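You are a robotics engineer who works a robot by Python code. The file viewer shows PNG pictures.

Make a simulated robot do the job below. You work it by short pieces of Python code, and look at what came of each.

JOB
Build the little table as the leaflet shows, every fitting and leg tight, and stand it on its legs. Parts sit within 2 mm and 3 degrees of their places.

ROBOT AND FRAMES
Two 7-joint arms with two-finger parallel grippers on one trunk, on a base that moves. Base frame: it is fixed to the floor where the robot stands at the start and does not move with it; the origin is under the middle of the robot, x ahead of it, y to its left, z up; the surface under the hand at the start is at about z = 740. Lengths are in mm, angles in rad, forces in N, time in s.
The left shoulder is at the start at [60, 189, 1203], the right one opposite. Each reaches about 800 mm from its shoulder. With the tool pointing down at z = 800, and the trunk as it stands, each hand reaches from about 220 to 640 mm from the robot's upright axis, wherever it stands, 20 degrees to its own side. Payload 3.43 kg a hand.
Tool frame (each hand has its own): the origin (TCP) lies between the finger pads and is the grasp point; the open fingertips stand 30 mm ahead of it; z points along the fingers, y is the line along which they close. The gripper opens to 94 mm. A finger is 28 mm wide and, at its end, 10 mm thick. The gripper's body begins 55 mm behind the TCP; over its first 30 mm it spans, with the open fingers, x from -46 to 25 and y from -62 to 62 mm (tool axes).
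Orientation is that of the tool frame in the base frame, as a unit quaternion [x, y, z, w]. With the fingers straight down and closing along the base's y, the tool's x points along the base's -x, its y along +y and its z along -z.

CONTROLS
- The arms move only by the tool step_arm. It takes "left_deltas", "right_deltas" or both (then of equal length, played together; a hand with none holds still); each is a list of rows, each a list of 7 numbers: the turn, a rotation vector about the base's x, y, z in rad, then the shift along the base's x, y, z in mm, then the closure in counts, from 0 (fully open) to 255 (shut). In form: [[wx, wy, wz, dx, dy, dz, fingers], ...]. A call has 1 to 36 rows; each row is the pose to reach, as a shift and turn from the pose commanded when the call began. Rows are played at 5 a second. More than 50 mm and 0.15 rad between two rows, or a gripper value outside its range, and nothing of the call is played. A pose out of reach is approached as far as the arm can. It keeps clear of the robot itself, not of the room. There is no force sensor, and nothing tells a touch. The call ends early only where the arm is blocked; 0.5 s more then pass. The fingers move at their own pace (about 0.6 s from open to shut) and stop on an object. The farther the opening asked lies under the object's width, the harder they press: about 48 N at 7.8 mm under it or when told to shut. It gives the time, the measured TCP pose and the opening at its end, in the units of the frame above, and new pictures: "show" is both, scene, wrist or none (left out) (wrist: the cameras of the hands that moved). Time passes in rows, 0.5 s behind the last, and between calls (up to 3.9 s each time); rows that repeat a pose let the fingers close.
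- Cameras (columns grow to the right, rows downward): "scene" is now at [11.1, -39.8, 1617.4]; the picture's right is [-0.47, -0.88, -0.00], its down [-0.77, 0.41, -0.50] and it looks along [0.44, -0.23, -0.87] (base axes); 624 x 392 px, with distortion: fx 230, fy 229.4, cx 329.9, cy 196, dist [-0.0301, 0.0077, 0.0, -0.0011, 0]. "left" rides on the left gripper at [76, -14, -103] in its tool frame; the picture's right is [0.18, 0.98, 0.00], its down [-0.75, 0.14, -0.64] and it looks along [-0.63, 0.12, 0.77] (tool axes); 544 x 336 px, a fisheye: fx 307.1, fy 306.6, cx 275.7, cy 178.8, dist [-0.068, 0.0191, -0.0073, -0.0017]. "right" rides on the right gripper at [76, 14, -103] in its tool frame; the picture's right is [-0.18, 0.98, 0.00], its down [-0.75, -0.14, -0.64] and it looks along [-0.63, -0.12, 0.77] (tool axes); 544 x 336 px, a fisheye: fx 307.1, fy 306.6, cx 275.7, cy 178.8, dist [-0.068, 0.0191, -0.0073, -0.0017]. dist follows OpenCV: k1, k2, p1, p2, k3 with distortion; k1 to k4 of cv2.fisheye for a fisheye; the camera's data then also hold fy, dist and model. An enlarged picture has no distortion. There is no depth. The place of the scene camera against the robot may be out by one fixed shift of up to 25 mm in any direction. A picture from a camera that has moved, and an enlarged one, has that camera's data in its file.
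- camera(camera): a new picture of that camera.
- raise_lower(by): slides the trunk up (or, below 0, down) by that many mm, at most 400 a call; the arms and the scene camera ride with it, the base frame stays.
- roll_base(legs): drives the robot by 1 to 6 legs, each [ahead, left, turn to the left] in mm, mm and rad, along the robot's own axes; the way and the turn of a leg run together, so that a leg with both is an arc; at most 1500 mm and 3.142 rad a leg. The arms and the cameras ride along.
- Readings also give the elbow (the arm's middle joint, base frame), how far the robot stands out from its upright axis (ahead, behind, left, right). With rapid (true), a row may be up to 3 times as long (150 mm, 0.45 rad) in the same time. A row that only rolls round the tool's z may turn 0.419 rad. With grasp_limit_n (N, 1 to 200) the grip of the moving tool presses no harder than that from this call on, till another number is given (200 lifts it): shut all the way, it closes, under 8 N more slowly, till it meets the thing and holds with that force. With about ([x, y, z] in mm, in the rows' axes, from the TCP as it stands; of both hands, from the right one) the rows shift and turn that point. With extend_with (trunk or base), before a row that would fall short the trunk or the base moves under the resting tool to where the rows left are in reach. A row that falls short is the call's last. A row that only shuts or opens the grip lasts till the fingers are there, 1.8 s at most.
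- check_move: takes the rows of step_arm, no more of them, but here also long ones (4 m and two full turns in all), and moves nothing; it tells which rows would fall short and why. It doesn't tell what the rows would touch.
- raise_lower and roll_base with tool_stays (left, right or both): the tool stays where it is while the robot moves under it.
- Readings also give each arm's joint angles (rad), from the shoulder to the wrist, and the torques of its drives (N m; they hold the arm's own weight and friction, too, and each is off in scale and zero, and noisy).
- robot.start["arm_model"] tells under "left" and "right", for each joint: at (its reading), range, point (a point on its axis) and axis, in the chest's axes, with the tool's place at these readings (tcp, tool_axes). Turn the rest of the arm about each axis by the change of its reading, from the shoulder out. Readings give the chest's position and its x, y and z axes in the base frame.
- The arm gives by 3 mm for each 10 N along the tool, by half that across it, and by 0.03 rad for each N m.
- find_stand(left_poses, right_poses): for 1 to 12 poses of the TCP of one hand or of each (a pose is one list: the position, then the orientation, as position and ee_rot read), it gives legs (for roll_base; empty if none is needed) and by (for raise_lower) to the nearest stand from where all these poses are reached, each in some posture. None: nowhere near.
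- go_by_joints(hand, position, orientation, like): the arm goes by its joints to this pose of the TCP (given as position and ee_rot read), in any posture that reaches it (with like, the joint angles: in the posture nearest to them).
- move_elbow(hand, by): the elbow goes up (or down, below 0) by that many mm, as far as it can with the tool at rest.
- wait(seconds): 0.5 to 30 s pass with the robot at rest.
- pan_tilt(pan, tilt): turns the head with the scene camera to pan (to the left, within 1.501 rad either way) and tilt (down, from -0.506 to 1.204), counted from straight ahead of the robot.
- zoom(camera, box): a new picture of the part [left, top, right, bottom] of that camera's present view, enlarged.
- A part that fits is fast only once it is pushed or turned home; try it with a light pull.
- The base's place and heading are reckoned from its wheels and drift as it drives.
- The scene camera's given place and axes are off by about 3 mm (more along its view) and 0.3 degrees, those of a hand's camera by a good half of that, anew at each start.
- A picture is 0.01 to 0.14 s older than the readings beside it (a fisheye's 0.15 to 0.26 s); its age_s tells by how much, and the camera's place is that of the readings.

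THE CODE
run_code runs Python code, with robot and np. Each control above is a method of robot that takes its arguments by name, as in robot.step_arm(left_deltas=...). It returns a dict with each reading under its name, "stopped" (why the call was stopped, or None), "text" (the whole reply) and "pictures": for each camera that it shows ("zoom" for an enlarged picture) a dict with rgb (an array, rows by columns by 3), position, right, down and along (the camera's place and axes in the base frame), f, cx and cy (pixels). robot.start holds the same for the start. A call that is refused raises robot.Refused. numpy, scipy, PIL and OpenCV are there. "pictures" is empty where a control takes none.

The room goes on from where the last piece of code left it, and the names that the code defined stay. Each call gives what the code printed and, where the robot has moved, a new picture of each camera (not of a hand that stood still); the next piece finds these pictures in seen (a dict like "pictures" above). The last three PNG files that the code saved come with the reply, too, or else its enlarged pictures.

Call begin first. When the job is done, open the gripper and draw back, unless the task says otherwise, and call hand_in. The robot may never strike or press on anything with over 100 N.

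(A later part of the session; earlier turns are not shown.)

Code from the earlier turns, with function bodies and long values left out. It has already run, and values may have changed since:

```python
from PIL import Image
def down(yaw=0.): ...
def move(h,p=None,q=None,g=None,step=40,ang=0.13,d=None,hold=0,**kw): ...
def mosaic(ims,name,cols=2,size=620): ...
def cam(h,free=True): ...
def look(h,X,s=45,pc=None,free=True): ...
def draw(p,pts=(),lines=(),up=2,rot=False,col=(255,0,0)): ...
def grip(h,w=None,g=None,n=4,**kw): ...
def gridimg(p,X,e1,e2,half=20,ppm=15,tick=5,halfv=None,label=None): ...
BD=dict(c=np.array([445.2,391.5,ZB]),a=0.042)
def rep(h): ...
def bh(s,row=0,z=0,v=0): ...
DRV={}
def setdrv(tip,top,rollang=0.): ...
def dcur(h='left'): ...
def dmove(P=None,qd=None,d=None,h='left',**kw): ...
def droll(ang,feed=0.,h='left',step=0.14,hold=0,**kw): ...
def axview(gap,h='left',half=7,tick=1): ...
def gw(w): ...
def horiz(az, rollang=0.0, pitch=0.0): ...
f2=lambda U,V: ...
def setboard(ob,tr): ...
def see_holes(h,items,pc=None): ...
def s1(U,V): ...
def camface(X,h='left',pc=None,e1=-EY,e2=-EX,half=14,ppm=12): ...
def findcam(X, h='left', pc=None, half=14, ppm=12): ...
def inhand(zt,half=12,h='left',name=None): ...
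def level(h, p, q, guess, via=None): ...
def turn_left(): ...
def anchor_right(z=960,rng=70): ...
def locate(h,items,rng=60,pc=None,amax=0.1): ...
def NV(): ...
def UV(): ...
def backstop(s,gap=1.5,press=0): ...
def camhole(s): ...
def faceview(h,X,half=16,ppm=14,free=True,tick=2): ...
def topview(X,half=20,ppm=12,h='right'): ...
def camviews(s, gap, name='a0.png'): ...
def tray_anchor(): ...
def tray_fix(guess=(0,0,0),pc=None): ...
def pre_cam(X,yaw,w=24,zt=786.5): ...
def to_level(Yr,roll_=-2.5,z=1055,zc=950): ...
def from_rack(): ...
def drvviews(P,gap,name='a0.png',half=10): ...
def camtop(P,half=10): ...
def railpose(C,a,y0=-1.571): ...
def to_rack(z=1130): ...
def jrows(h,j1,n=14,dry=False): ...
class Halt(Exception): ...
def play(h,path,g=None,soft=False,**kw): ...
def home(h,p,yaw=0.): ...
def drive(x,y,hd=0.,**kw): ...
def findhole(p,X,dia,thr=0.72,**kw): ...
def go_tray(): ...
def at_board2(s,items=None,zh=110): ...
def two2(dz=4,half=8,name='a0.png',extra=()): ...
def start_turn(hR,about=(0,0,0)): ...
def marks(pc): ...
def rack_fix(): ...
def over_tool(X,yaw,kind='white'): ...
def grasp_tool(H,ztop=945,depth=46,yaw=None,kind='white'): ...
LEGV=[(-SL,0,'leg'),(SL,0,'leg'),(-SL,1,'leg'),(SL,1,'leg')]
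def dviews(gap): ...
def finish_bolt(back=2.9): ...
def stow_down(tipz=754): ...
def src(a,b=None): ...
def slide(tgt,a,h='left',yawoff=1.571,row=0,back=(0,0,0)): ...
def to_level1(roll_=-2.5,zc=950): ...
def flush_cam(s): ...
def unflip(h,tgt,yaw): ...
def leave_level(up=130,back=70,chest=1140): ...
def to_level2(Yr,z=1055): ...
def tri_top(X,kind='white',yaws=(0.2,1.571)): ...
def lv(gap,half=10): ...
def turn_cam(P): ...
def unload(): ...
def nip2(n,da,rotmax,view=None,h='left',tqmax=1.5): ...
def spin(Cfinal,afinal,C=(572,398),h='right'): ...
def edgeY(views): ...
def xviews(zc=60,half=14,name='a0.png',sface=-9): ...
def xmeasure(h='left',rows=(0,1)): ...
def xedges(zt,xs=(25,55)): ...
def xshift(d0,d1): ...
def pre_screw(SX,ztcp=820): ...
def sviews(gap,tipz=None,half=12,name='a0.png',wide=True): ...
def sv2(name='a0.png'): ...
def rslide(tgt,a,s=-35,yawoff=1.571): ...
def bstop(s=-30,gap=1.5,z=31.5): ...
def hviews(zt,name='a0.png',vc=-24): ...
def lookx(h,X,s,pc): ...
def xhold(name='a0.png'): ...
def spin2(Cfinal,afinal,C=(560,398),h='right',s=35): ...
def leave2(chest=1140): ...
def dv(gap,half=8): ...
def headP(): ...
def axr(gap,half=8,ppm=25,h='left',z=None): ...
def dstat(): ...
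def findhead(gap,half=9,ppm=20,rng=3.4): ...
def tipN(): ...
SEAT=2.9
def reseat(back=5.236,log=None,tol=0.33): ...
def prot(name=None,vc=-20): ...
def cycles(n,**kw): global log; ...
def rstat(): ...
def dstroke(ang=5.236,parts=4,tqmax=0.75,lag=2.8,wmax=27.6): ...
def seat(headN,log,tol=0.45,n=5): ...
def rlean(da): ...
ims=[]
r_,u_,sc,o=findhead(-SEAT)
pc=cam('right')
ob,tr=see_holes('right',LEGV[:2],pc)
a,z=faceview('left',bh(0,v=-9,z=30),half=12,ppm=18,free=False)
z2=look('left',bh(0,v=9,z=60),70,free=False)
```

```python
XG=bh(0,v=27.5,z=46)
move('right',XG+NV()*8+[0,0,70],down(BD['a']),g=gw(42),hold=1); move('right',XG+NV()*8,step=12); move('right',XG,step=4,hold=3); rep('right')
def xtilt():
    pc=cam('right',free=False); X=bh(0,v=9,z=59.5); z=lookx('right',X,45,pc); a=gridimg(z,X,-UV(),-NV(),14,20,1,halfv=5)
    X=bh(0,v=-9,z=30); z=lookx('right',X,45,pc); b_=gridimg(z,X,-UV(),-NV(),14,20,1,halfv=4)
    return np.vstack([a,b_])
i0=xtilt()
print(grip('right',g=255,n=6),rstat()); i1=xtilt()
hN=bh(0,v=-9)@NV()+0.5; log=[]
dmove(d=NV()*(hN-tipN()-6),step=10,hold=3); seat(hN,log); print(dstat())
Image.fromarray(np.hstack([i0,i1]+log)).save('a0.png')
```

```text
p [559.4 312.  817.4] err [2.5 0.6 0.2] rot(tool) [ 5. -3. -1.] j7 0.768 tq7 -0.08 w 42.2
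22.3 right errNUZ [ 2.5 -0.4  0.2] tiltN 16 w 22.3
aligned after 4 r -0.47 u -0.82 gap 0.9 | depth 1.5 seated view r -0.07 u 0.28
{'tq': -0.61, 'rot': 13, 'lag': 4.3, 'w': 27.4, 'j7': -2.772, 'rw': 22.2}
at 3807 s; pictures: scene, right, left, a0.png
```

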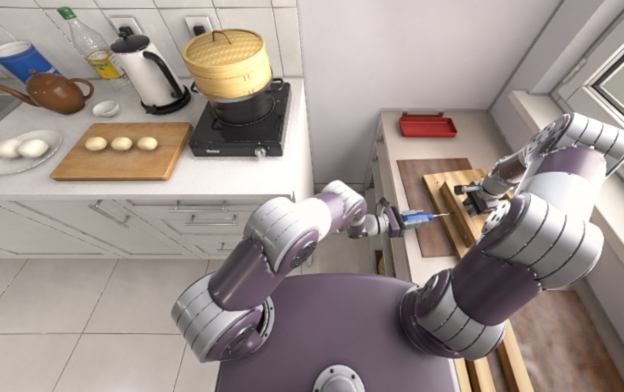

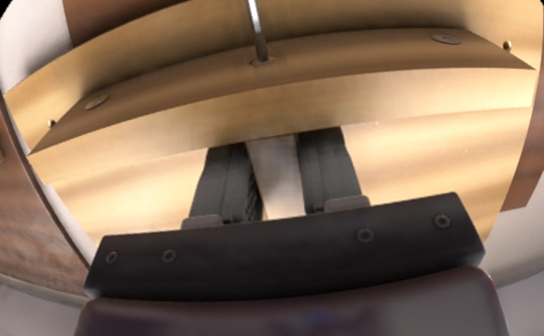

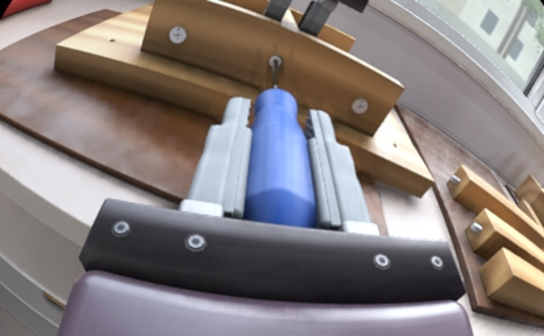

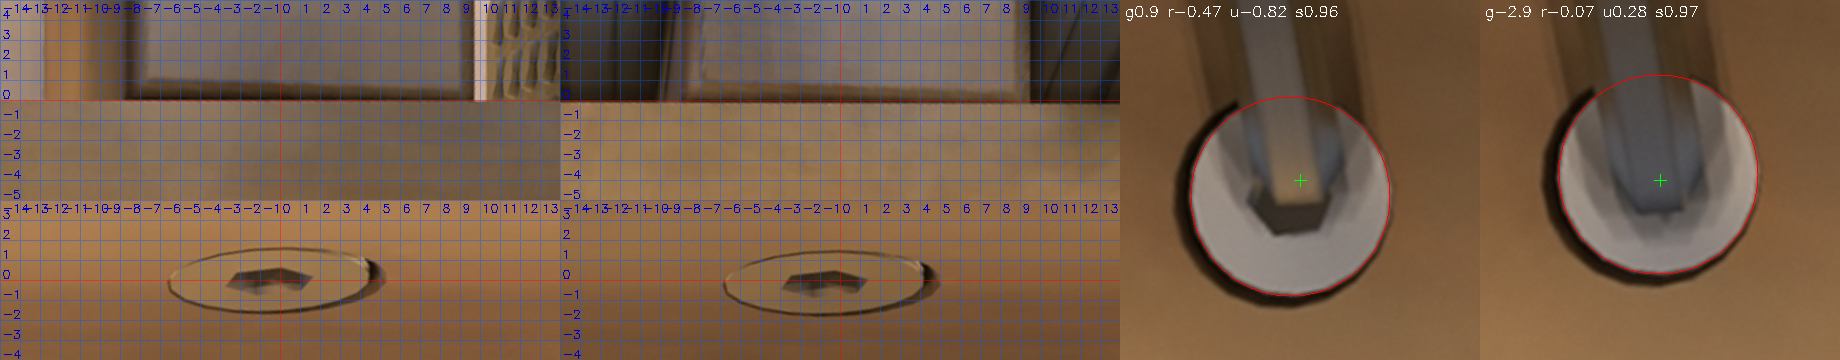

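```python
ims=[]
for a_ in (0.15,0.15,0.25,0.25,0.25):
    droll(-a_,-a_*0.48,step=0.08,hold=2); print(dstat(),rstat()); ims.append(xtilt())
Image.fromarray(np.vstack([np.hstack(ims[:2]),np.hstack(ims[3:5])])).save('a0.png')
```

```text
{'tq': -0.05, 'rot': -1, 'lag': 3.8, 'w': 27.3, 'j7': -2.641, 'rw': 22.2} right errNUZ [2.5 0.1 0.3] tiltN 20 w 22.2
{'tq': 1.42, 'rot': -49, 'lag': 3.7, 'w': 27.0, 'j7': -2.539, 'rw': 21.8} right errNUZ [2.6 0.1 0.3] tiltN 16 w 21.8
{'tq': 1.74, 'rot': -47, 'lag': 3.6, 'w': 27.0, 'j7': -2.295, 'rw': 21.8} right errNUZ [2.7 0.3 0.3] tiltN 10 w 21.8
{'tq': 0.77, 'rot': -24, 'lag': 3.5, 'w': 27.0, 'j7': -2.023, 'rw': 21.5} right errNUZ [ 0.9  2.3 -1.8] tiltN -7 w 21.5
{'tq': 0.64, 'rot': -23, 'lag': 3.3, 'w': 27.0, 'j7': -1.775, 'rw': 21.5} right errNUZ [ 1.   2.5 -1.9] tiltN -14 w 21.5
at 3813 s; pictures: scene, left, a0.png
```

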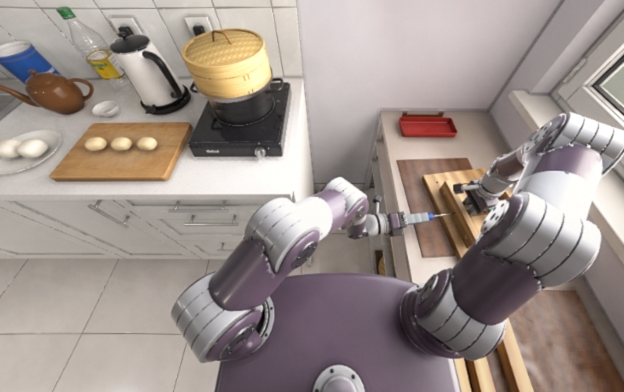

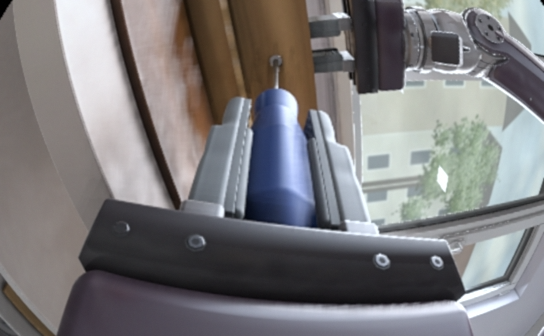

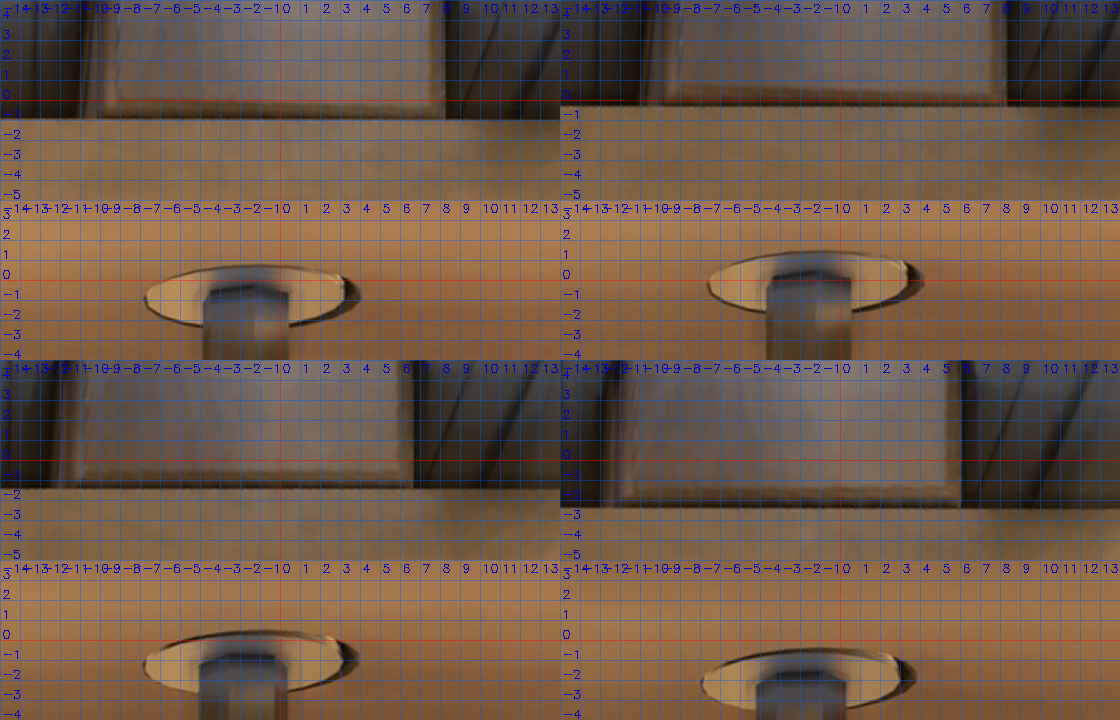

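```python
droll(-0.45,-0.2,step=0.08,hold=1); droll(0.3,0.1,step=0.08,hold=2); print(dstat(),rstat()); ims=[xtilt()]
rlean(-0.035); droll(0.08,0.04,hold=2); print(dstat(),rstat()); ims.append(xtilt())
rlean(-0.03); droll(0.08,0.04,hold=2); print(dstat(),rstat()); ims.append(xtilt())
Image.fromarray(np.hstack(ims)).save('a0.png')
```

```text
{'tq': -0.74, 'rot': 22, 'lag': 3.4, 'w': 26.9, 'j7': -1.593, 'rw': 21.5} right errNUZ [ 1.5  0.9 -0.6] tiltN 20 w 21.5
{'tq': -0.73, 'rot': 25, 'lag': 3.4, 'w': 26.8, 'j7': -1.67, 'rw': 21.8} right errNUZ [ 1.5  0.9 -0.6] tiltN 18 w 21.8
{'tq': -0.61, 'rot': 18, 'lag': 3.5, 'w': 26.8, 'j7': -1.752, 'rw': 21.8} right errNUZ [ 1.   1.  -1.1] tiltN 21 w 21.8
at 3818 s; pictures: scene, a0.png
```

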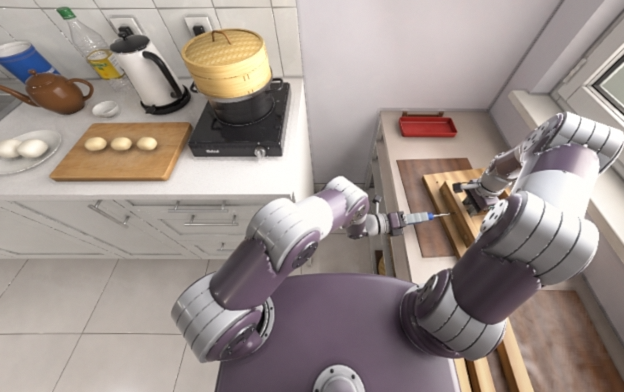

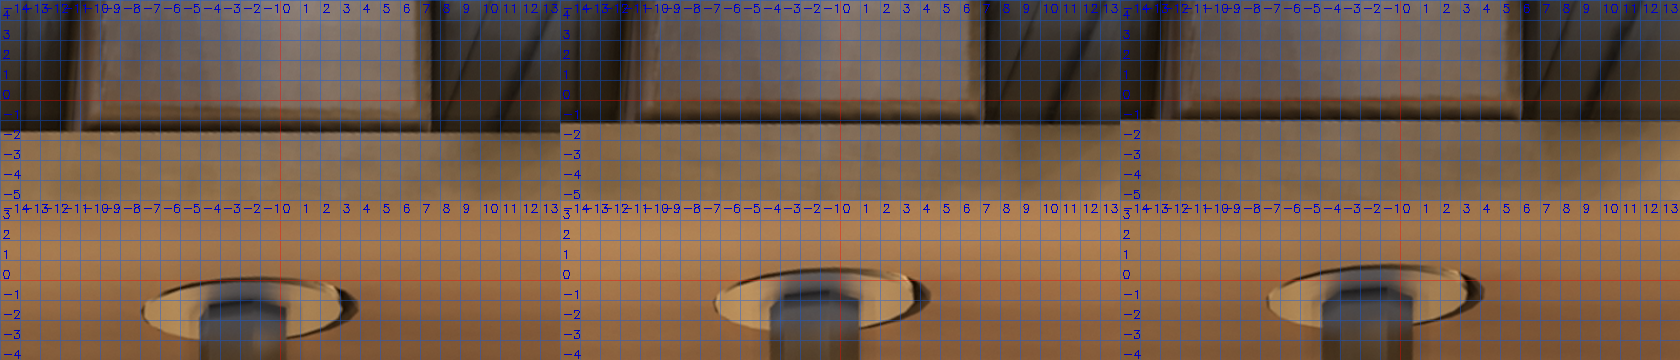

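```python
rlean(0.031); ims=[]
for i in range(24):
    a_=0.1 if dstat()['rot']<38 else 0.04
    droll(a_,a_*0.48,hold=2); s_=dstat(); print(i,s_,rstat()[-18:])
    if i in (1,3,5,7): ims.append(xtilt())
    if s_['tq']<-2.7 or s_['w']>28.3 or s_['rot']>74 or s_['j7']<-2.93: break
ims.append(xtilt())
Image.fromarray(np.vstack([np.hstack(ims[:2]),np.hstack(ims[-2:])])).save('a0.png')
```

```text
0 {'tq': -0.61, 'rot': 19, 'lag': 3.3, 'w': 26.8, 'j7': -1.854, 'rw': 21.8} 1] tiltN 17 w 21.8
1 {'tq': -0.76, 'rot': 22, 'lag': 3.3, 'w': 26.8, 'j7': -1.948, 'rw': 21.8} 1] tiltN 17 w 21.8
2 {'tq': -0.75, 'rot': 19, 'lag': 1.8, 'w': 26.8, 'j7': -2.047, 'rw': 21.8} 1] tiltN 17 w 21.8
3 {'tq': -0.72, 'rot': 23, 'lag': 1.8, 'w': 26.8, 'j7': -2.142, 'rw': 21.8}  ] tiltN 15 w 21.8
4 {'tq': -1.09, 'rot': 26, 'lag': 1.9, 'w': 26.8, 'j7': -2.236, 'rw': 21.8}  ] tiltN 15 w 21.8
5 {'tq': -1.72, 'rot': 44, 'lag': 1.9, 'w': 26.9, 'j7': -2.313, 'rw': 21.8}  ] tiltN 15 w 21.8
6 {'tq': -1.83, 'rot': 49, 'lag': 3.2, 'w': 26.9, 'j7': -2.347, 'rw': 21.8}  ] tiltN 17 w 21.8
7 {'tq': -1.77, 'rot': 56, 'lag': 3.3, 'w': 26.9, 'j7': -2.384, 'rw': 21.8}  ] tiltN 17 w 21.8
8 {'tq': -1.9, 'rot': 57, 'lag': 3.2, 'w': 26.9, 'j7': -2.423, 'rw': 21.8} 1] tiltN 15 w 21.8
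9 {'tq': -2.0, 'rot': 53, 'lag': 3.2, 'w': 27.0, 'j7': -2.464, 'rw': 21.8} 1] tiltN 17 w 21.8
10 {'tq': -2.12, 'rot': 60, 'lag': 3.3, 'w': 27.0, 'j7': -2.496, 'rw': 21.9} 1] tiltN 17 w 21.9
11 {'tq': -1.89, 'rot': 64, 'lag': 3.2, 'w': 27.0, 'j7': -2.531, 'rw': 21.9} 1] tiltN 17 w 21.9
12 {'tq': -2.42, 'rot': 67, 'lag': 3.3, 'w': 27.0, 'j7': -2.564, 'rw': 21.9} 1] tiltN 17 w 21.9
13 {'tq': -2.44, 'rot': 72, 'lag': 3.2, 'w': 27.1, 'j7': -2.602, 'rw': 21.9} 1] tiltN 17 w 21.9
14 {'tq': -2.62, 'rot': 74, 'lag': 3.2, 'w': 27.2, 'j7': -2.641, 'rw': 21.9} 1] tiltN 17 w 21.9
15 {'tq': -2.71, 'rot': 71, 'lag': 3.2, 'w': 27.6, 'j7': -2.679, 'rw': 21.9} 1] tiltN 21 w 21.9
at 3830 s; pictures: scene, left, a0.png
```

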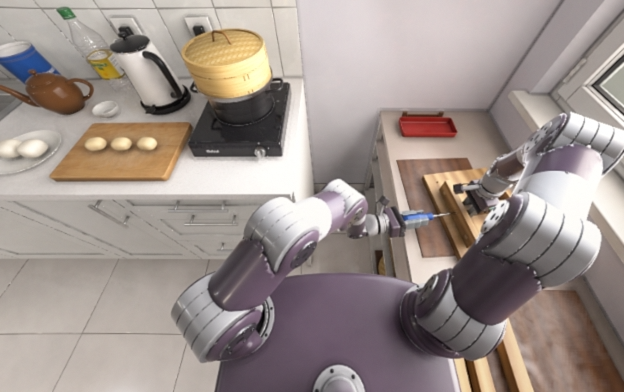

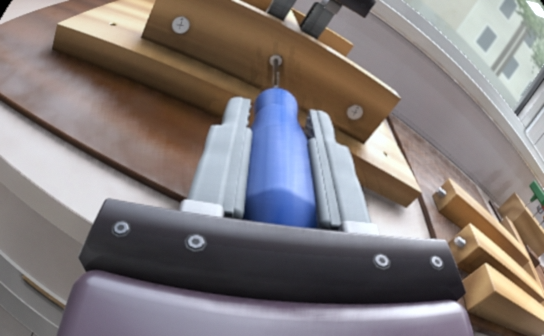

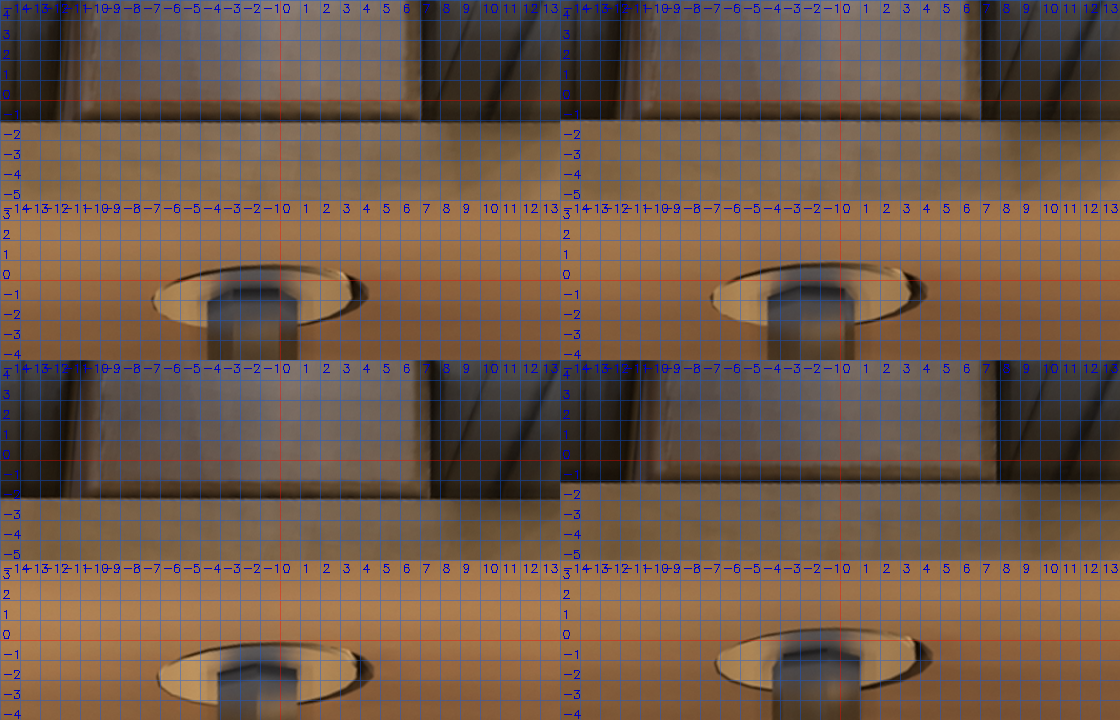

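```python
droll(-0.1,hold=1); rlean(0.034); print(dstat(),rstat())
r_,u_,sc,o=findhead(-SEAT); DRV['tip']=DRV['tip']+np.array([-u_,-r_,0]); print(DRV['tip'])
dmove(d=-NV()*12,step=4); dmove(d=-NV()*25,step=12,hold=2)
grip('right',42); move('right',d=NV()*5+[0,0,80],step=20)
move('right',bh(-14,v=20,z=200),down(BD['a']),g=gw(45),hold=4)
pc=cam('right'); ob,tr=see_holes('right',LEGV[:2],pc); print(np.round(np.array(ob)-np.array(tr),1))
if len(ob)>=2: setboard(ob,tr)
xmeasure('right')
```

```text
{'tq': -0.04, 'rot': 1, 'lag': 3.2, 'w': 27.7, 'j7': -2.649, 'rw': 21.9} right errNUZ [ 1.1  1.6 -1. ] tiltN -5 w 21.9
[  1.32  -0.03 141.3 ]
[[-0.2  1.5  0. ]
 [ 0.1  0.4  0. ]]
board [529.7 308.3 771.2] 0.1471 res 0.52
at 3837 s; pictures: scene, right, left, a0.png
```

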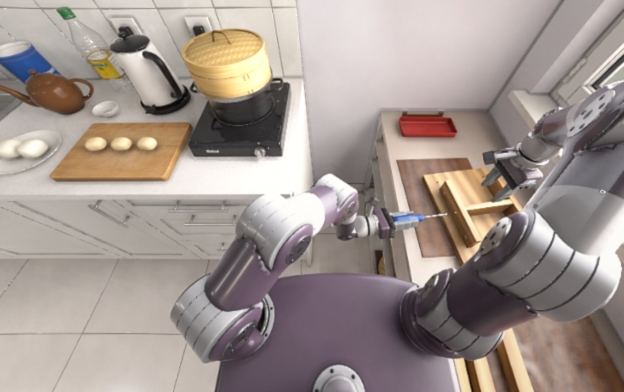

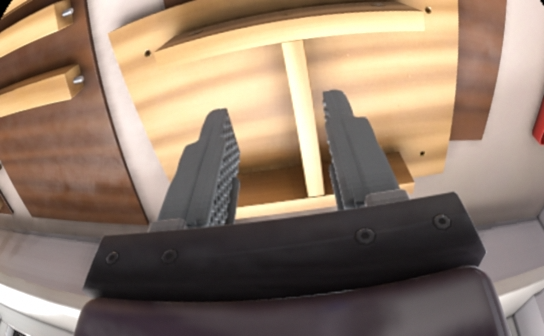

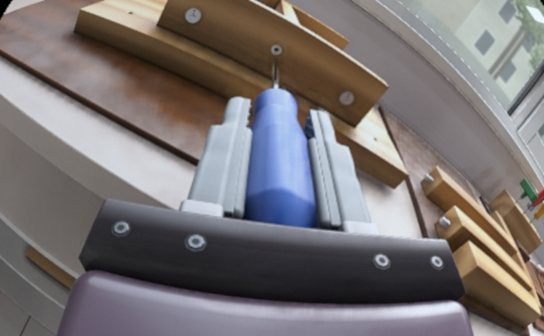

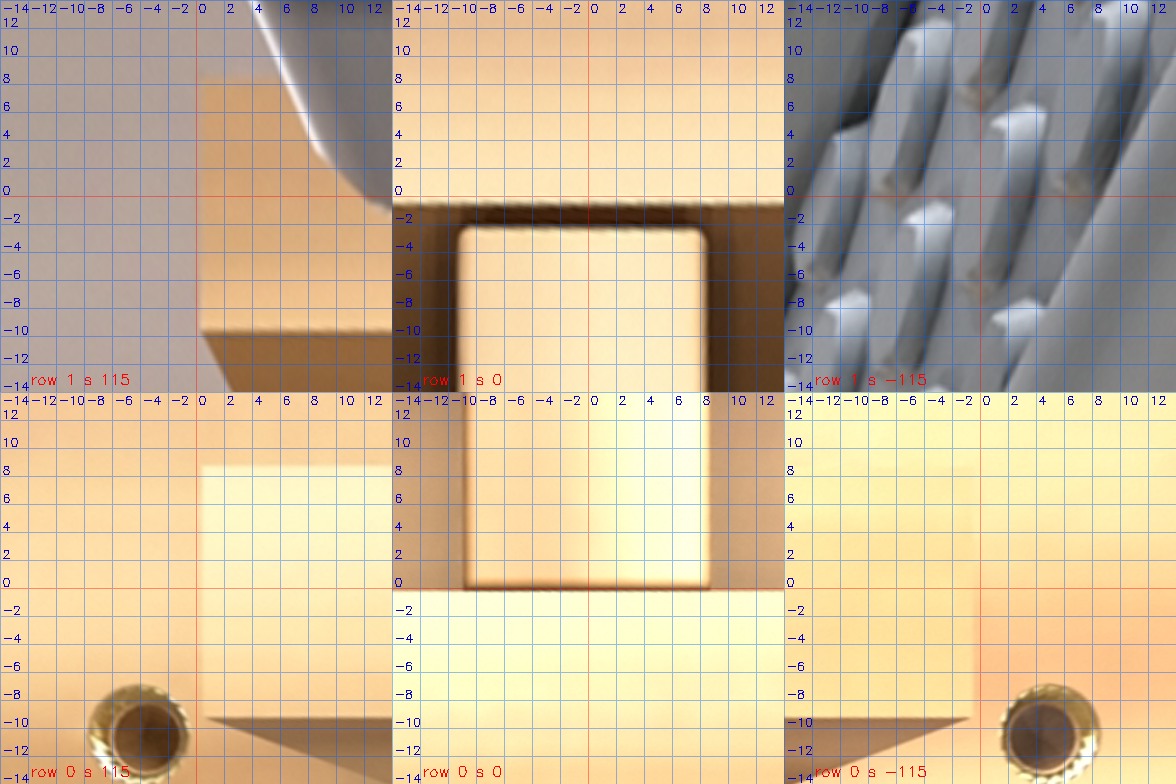

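```python
move('left',[300,250,880],horiz(0.25,-2.5)); move('left',[245,205,915],horiz(0.3,-2.5))
spin2((530,296),0.21)
move('right',bh(-14,v=10,z=190),down(0.13),g=0,hold=4)
pc=cam('right'); ob,tr=locate('right',LEGV[:3],rng=40,amax=0.15,pc=pc); print(np.round(np.array(ob)-np.array(tr),1))
if len(ob)>=2: setboard(ob,tr)
ob,tr=see_holes('right',LEGV[:2],pc); print(np.round(np.array(ob)-np.array(tr),1))
if len(ob)>=2: setboard(ob,tr)
Image.fromarray(prot(vc=-22)).save('a0.png')
```

```text
every row is in reach
width 21.9
p [524.7 343.1 824.2] err [ 0.1  0.1 -1. ] rot(tool) [ 6. -6. -1.] j7 2.442 tq7 -0.32 w 21.9
p [462.2 417.9 825. ] err [ 1.3 -0.8 -0.2] rot(tool) [  3. -12.  14.] j7 2.658 tq7 -0.49 w 21.9
p [463.9 365.2 823.7] err [-0.4  0.3 -1.5] rot(tool) [ 0.  0. 29.] j7 2.082 tq7 -1.21 w 24.5
p [495.5 320.7 823.8] err [ 0.6  0.2 -1.4] rot(tool) [ 0.  0. 34.] j7 1.428 tq7 -1.46 w 25.4
p [544.3 296.6 824.7] err [ 0.3 -1.4 -0.5] rot(tool) [-2.  2. 32.] j7 0.745 tq7 -1.5 w 25.9
p [597.2 303.  824.2] err [-0.3 -0.9 -1. ] rot(tool) [-3.  8. 35.] j7 0.122 tq7 -1.47 w 26.1
p [641.2 336.6 823.8] err [ 0.8  0.  -1.4] rot(tool) [-6.  4. 37.] j7 -0.433 tq7 -1.62 w 26.7
p [660.  386.7 825. ] err [-0.6  0.2 -0.2] rot(tool) [-7.  7. 34.] j7 -0.929 tq7 -1.59 w 27.5
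p [723.6 306.4 823.6] err [ 0.4  4.  -1.6] rot(tool) [-4. -5. 10.] j7 -1.134 tq7 -0.71 w 21.9
NOTE: ['right hand out of reach, approached as far as the arm can: row 4 (row 4: joint 6 at its end (1 is at the shoulder); short by 3.0 mm and 0.0 rad)']
coarse 105 -0.036 [-2.  4.  0.] 3 fine
[[-4.2  6.1  0. ]
 [ 1.4  6.6  0. ]
 [-3.5  2.5  0. ]]
board [528.9 306.4 771.2] 0.1919 res 0.33
[[ 0.   0.3  0. ]
 [ 0.1 -0.4  0. ]]
board [529.  306.4 771.2] 0.1919 res 0.33
at 3870 s; pictures: scene, right, left, n.png, a0.png
```

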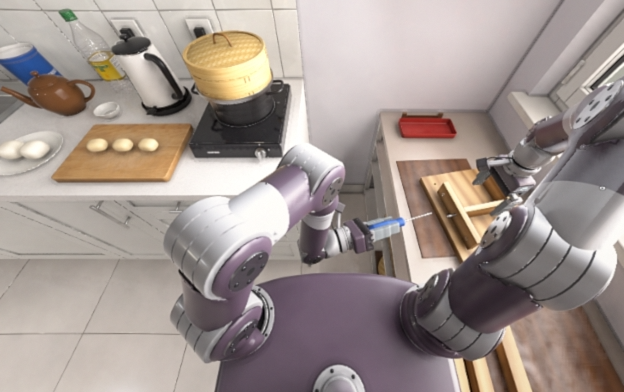

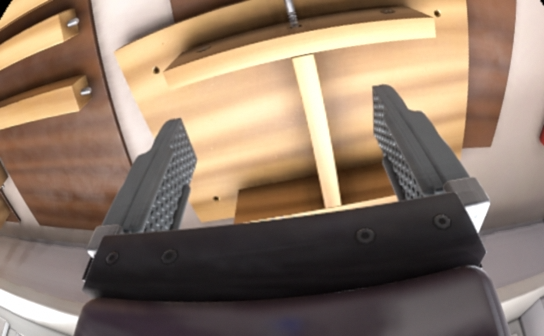

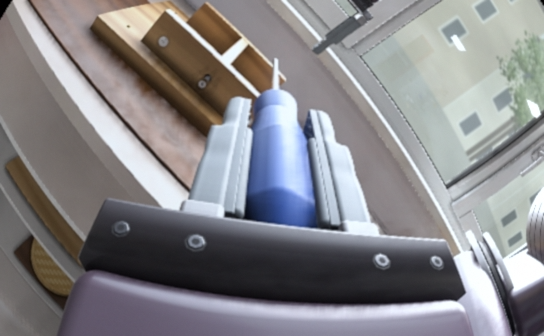

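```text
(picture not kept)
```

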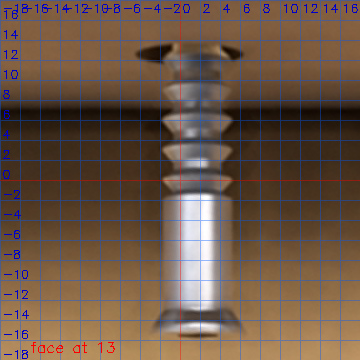

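```python
XG=bh(-0.9,v=27.5,z=46)
move('right',XG+NV()*8+[0,0,70],down(BD['a']),g=gw(42),hold=1); move('right',XG+NV()*8,step=12); move('right',XG,step=4,hold=3)
print(grip('right',g=255,n=6),rstat())
setdrv(DRV['tip'],[0.7,0,-47])
P=bh(-1.5,v=-9-28.0,z=29.8); qD=horiz(BD['a'],-2.5)
dmove(P-NV()*45+[0,0,40],qD); dmove(P-NV()*16,qD,step=15,hold=1)
droll(-2.5,step=0.2); droll(-2.3,step=0.2,hold=4); print(dstat())
hN=P@NV(); gap=hN-tipN(); print(gap)
mosaic([axview(gap,half=8,tick=1),axview(0,half=8,tick=1),prot(vc=-22)],'a0.png',3,480)
```

```text
21.4 right errNUZ [-0.1 -0.8 -1.4] tiltN 0 w 21.4
{'tq': -0.02, 'rot': -1, 'lag': 1.9, 'w': 26.8, 'j7': 2.279, 'rw': 21.4}
17.91271080251863
at 3884 s; pictures: scene, right, left, a0.png
```

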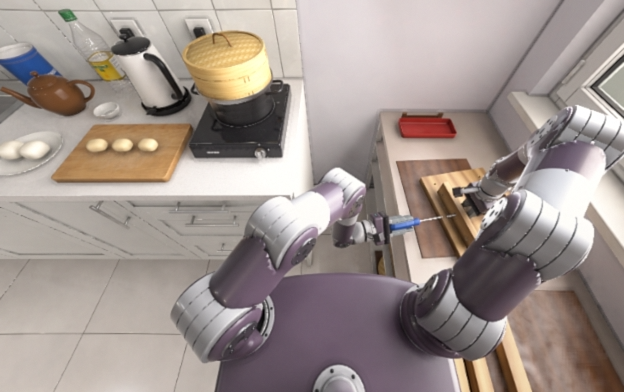

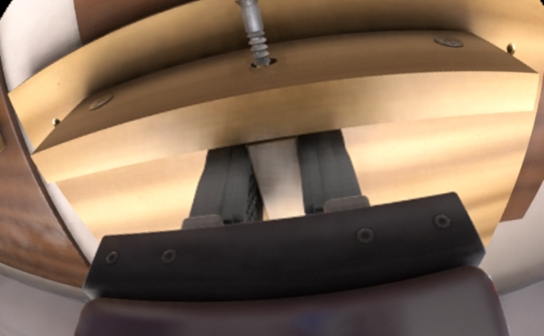

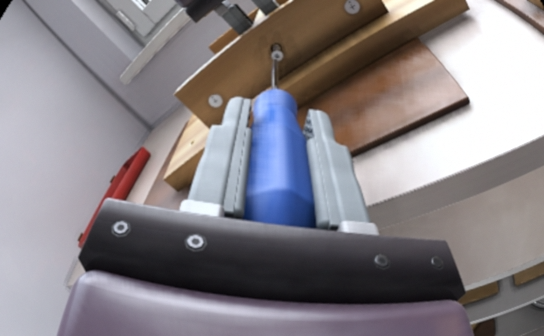

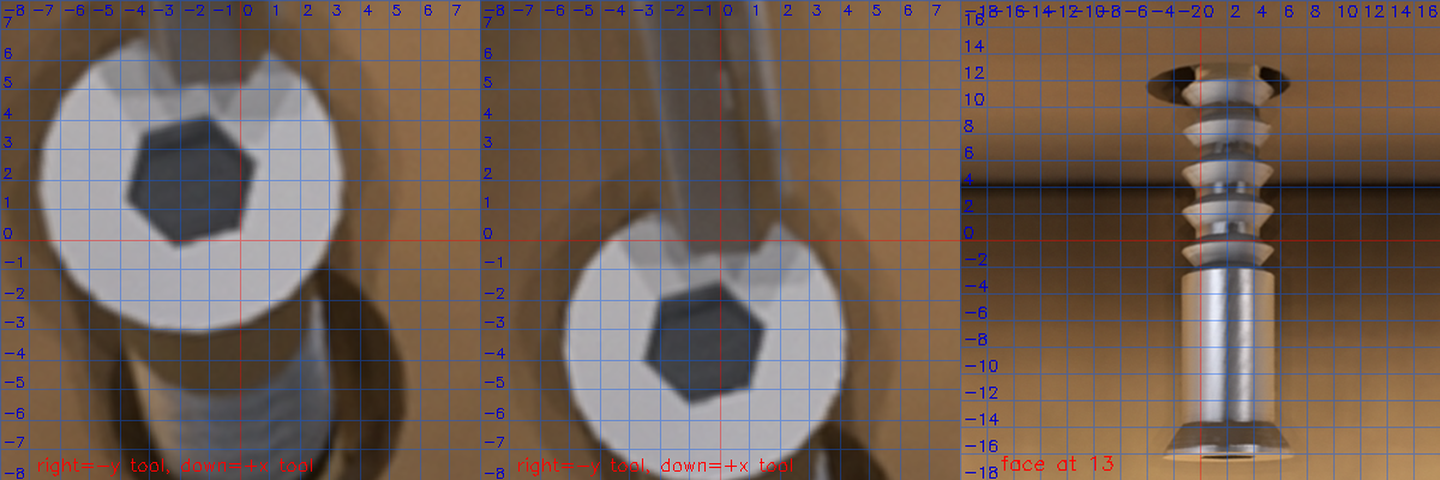

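```python
setdrv([-0.28,-0.13,141.3],[0.3,0,-47]); dmove(qd=horiz(BD['a'],2.3)); droll(-0.29,hold=3)
hN=P@NV()-1.3; log=[]
dmove(d=NV()*(hN-tipN()-6),step=6,hold=3)
out=seat(hN,log); print(dstat()); mosaic(log+[prot(vc=-26)],'a0.png',3,400)
```

```text
aligned after 4 r 0.42 u -0.72 gap 2.4 | depth 3.5 seated view r -0.07 u -0.23
{'tq': 0.01, 'rot': 0, 'lag': 3.3, 'w': 26.8, 'j7': 2.601, 'rw': 21.4}
at 3893 s; pictures: scene, left, a0.png
```

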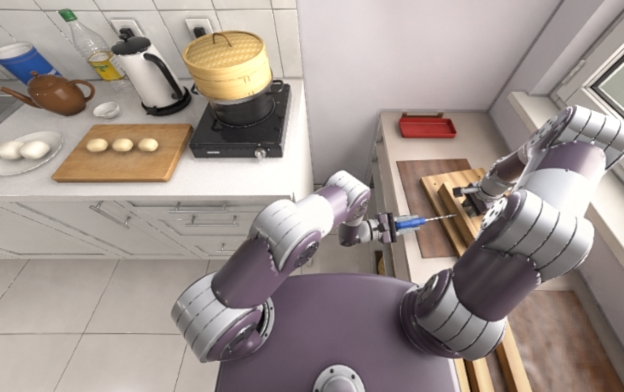

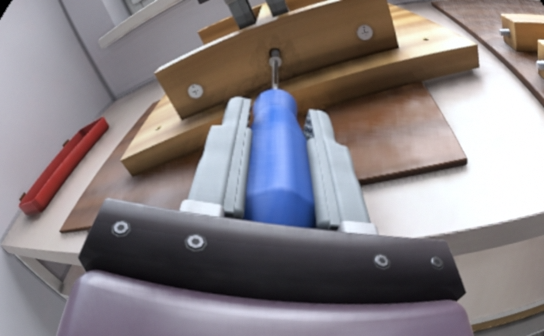

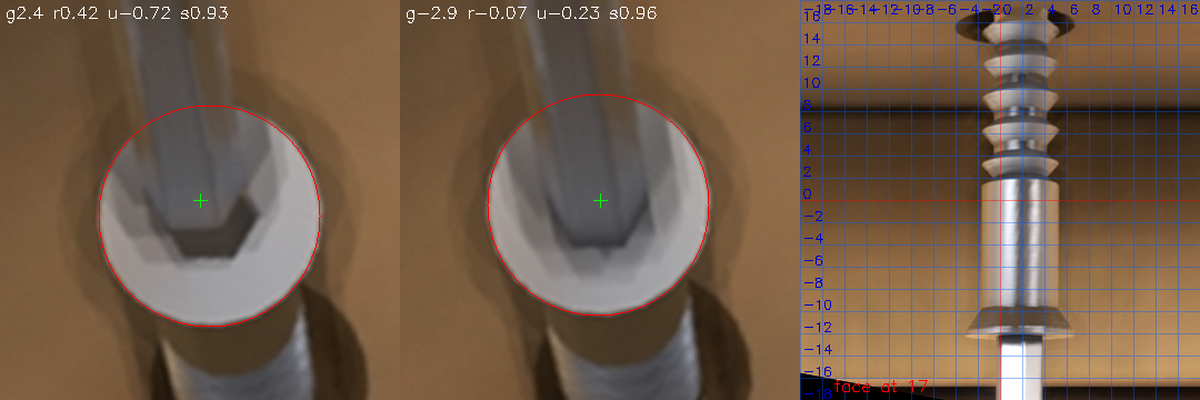

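```python
def reseat2(log,back=5.236):
    r_,u_,sc,o=findhead(-SEAT)
    if sc<0.35 or np.hypot(r_,u_)>2.2: log.append(o); raise Halt('head not clear when seated')
    P0,q0=dcur(); t0=tipN(); lag=P0@NV()-t0; un=dstat()['rot']/1000+0.004; droll(-un)
    DRV['tip']=DRV['tip']+np.array([-u_,-r_,0]); headN=t0-SEAT-0.4
    dmove(d=-NV()*(lag+SEAT+4.5),step=4)
    b_=back+0.03; droll(-b_/2,step=0.2); droll(-b_/2,step=0.2,hold=4)
    for tr_ in range(3):
        lg=[]; d_,r_,u_=seat(headN,lg,n=4)
        for k in range(2):
            if abs(r_)<0.5 and -1.1<u_<-0.42: droll(-0.04,hold=3); r_,u_,sc,o=findhead(-SEAT); lg[-1]=o; print('wiggle',r_,u_)
        if np.hypot(r_,u_)<0.48: log+=lg[-1:]; return
        headN=tipN()-0.8; dmove(d=-NV()*(dstat()['lag']+3.8),step=3,hold=2)
    log+=lg; raise Halt('not seated')
def cycles2(n,**kw):
    global log
    log=[]
    try:
        for c_ in range(n):
            dstroke(ang=(dstat()['j7']+2.5)/0.985,**kw); reseat2(log); log.append(prot())
    finally: mosaic(log or [prot()],'a0.png',6,250)
cycles2(6,tqmax=1.3)
```

```text
[(-0.21, 7, 3.4, 26.8), (-0.24, 8, 2.8, 26.7), (-0.34, 9, 2.2, 26.7), (-0.21, 11, 1.9, 26.7)] -2.517 right errNUZ [ 0.2 -0.8 -1.3] tiltN 0 w 21.4
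aligned after 3 r 0.07 u 0.62 gap 2.7 | depth 2.3 seated view r -0.03 u -0.03
[(-0.32, 7, 3.7, 26.7), (-0.37, 14, 3.6, 26.7), (-0.3, 7, 3.3, 26.7), (-0.41, 7, 3.7, 26.7)] -2.519 right errNUZ [ 0.3 -0.9 -1.4] tiltN 0 w 21.4
aligned after 1 r 0.07 u 0.07 gap 0.8 | depth 2.3 seated view r 0.03 u -0.03
[(-0.38, 6, 1.4, 26.7), (-0.37, 4, 2.0, 26.7), (-0.45, 1, 1.7, 26.7), (-0.44, 0, 1.7, 26.7)] -2.529 right errNUZ [ 0.2 -0.8 -1.3] tiltN 0 w 21.4
aligned after 3 r 0.28 u 0.42 gap 2.3 | depth 2.7 seated view r 0.03 u -0.03
[(-0.36, 14, 3.4, 26.7), (-0.41, 18, 3.3, 26.7), (-0.57, 16, 4.1, 26.7), (-0.49, 13, 3.5, 26.7)] -2.524 right errNUZ [ 0.2 -0.7 -1.2] tiltN 1 w 21.4
aligned after 3 r -0.23 u 0.03 gap 1.7 | depth 3.8 seated view r -0.03 u -0.03
[(-0.51, 13, 3.0, 26.7), (-0.55, 23, 3.2, 26.7), (-0.59, 15, 2.2, 26.7), (-0.64, 18, 2.0, 26.7)] -2.519 right errNUZ [ 0.2 -0.7 -1.2] tiltN 1 w 21.4
aligned after 3 r -0.62 u -0.07 gap 1.3 | depth 2.0 seated view r -0.03 u 0.07
[(-0.64, 21, 3.0, 26.7), (-0.71, 17, 3.5, 26.7), (-0.68, 19, 3.8, 26.7), (-0.73, 21, 3.9, 26.7)] -2.513 right errNUZ [ 0.2 -1.  -1.3] tiltN 1 w 21.4
aligned after 1 r 0.28 u 0.23 gap 1.7 | depth 4.0 seated view r -0.03 u 0.03
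at 4033 s; pictures: scene, left, a0.png
```

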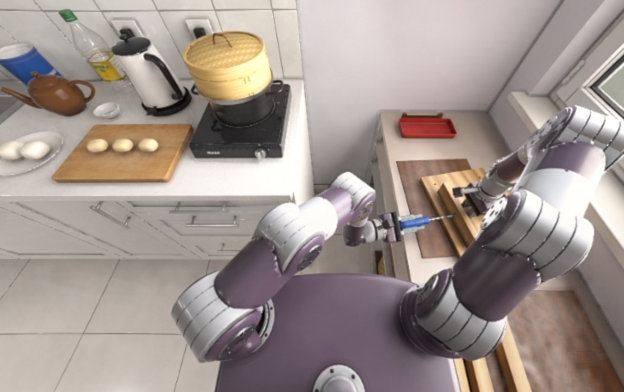

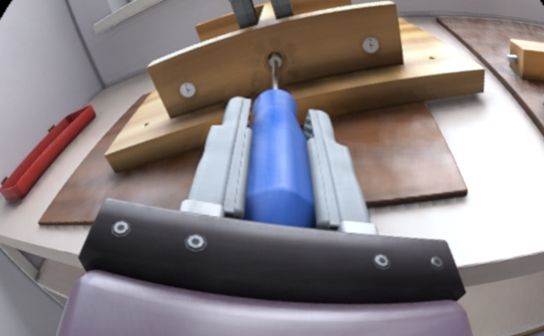

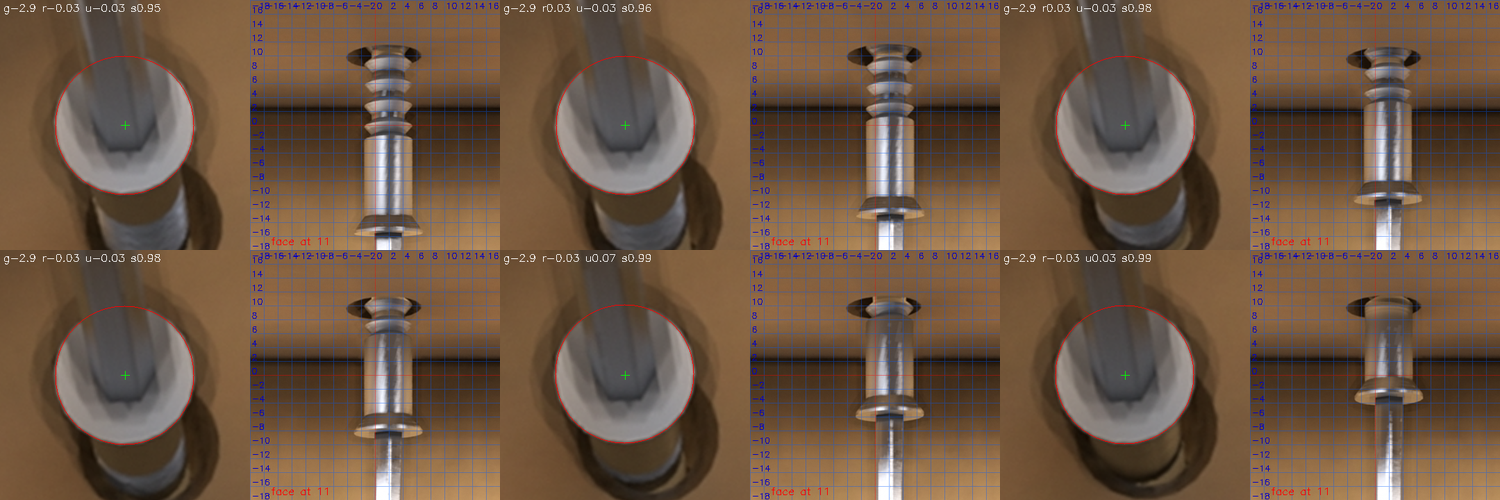

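```python
cycles2(4,tqmax=1.4)
```

```text
[(-0.77, 20, 2.0, 26.7), (-0.82, 23, 2.1, 26.7), (-0.88, 16, 3.0, 26.7), (-0.85, 19, 2.4, 26.7)] -2.522 right errNUZ [ 0.1 -0.7 -1.2] tiltN 3 w 21.4
aligned after 1 r -0.38 u 0.03 gap 1.6 | depth 2.5 seated view r 0.03 u -0.03
[(-0.86, 18, 3.0, 26.7), (-0.9, 19, 2.4, 26.7), (-0.78, 16, 3.1, 26.7), (-0.86, 17, 1.9, 26.7)] -2.525 right errNUZ [ 0.1 -1.  -1.1] tiltN 1 w 21.4
aligned after 3 r -0.47 u 0.12 gap 1.4 | depth 2.3 seated view r 0.03 u -0.03
[(-0.95, 24, 3.1, 26.7), (-0.95, 23, 2.7, 26.7), (-0.96, 23, 4.1, 26.7), (-0.79, 24, 3.2, 26.7)] -2.522 right errNUZ [ 0.1 -1.  -1.1] tiltN 3 w 21.4
aligned after 1 r 0.33 u -0.07 gap 0.0 | depth 4.5 seated view r 0.03 u -0.03
[(-1.04, 27, 3.3, 26.7), (-1.01, 28, 1.6, 26.7), (-1.15, 29, 3.1, 26.7), (-1.11, 23, 3.7, 26.7)] -2.517 right errNUZ [ 0.1 -1.  -1. ] tiltN 3 w 21.4
aligned after 3 r -0.47 u -0.42 gap 0.0 | depth 4.2 seated view r 0.03 u 0.07
at 4123 s; pictures: scene, left, a0.png
```

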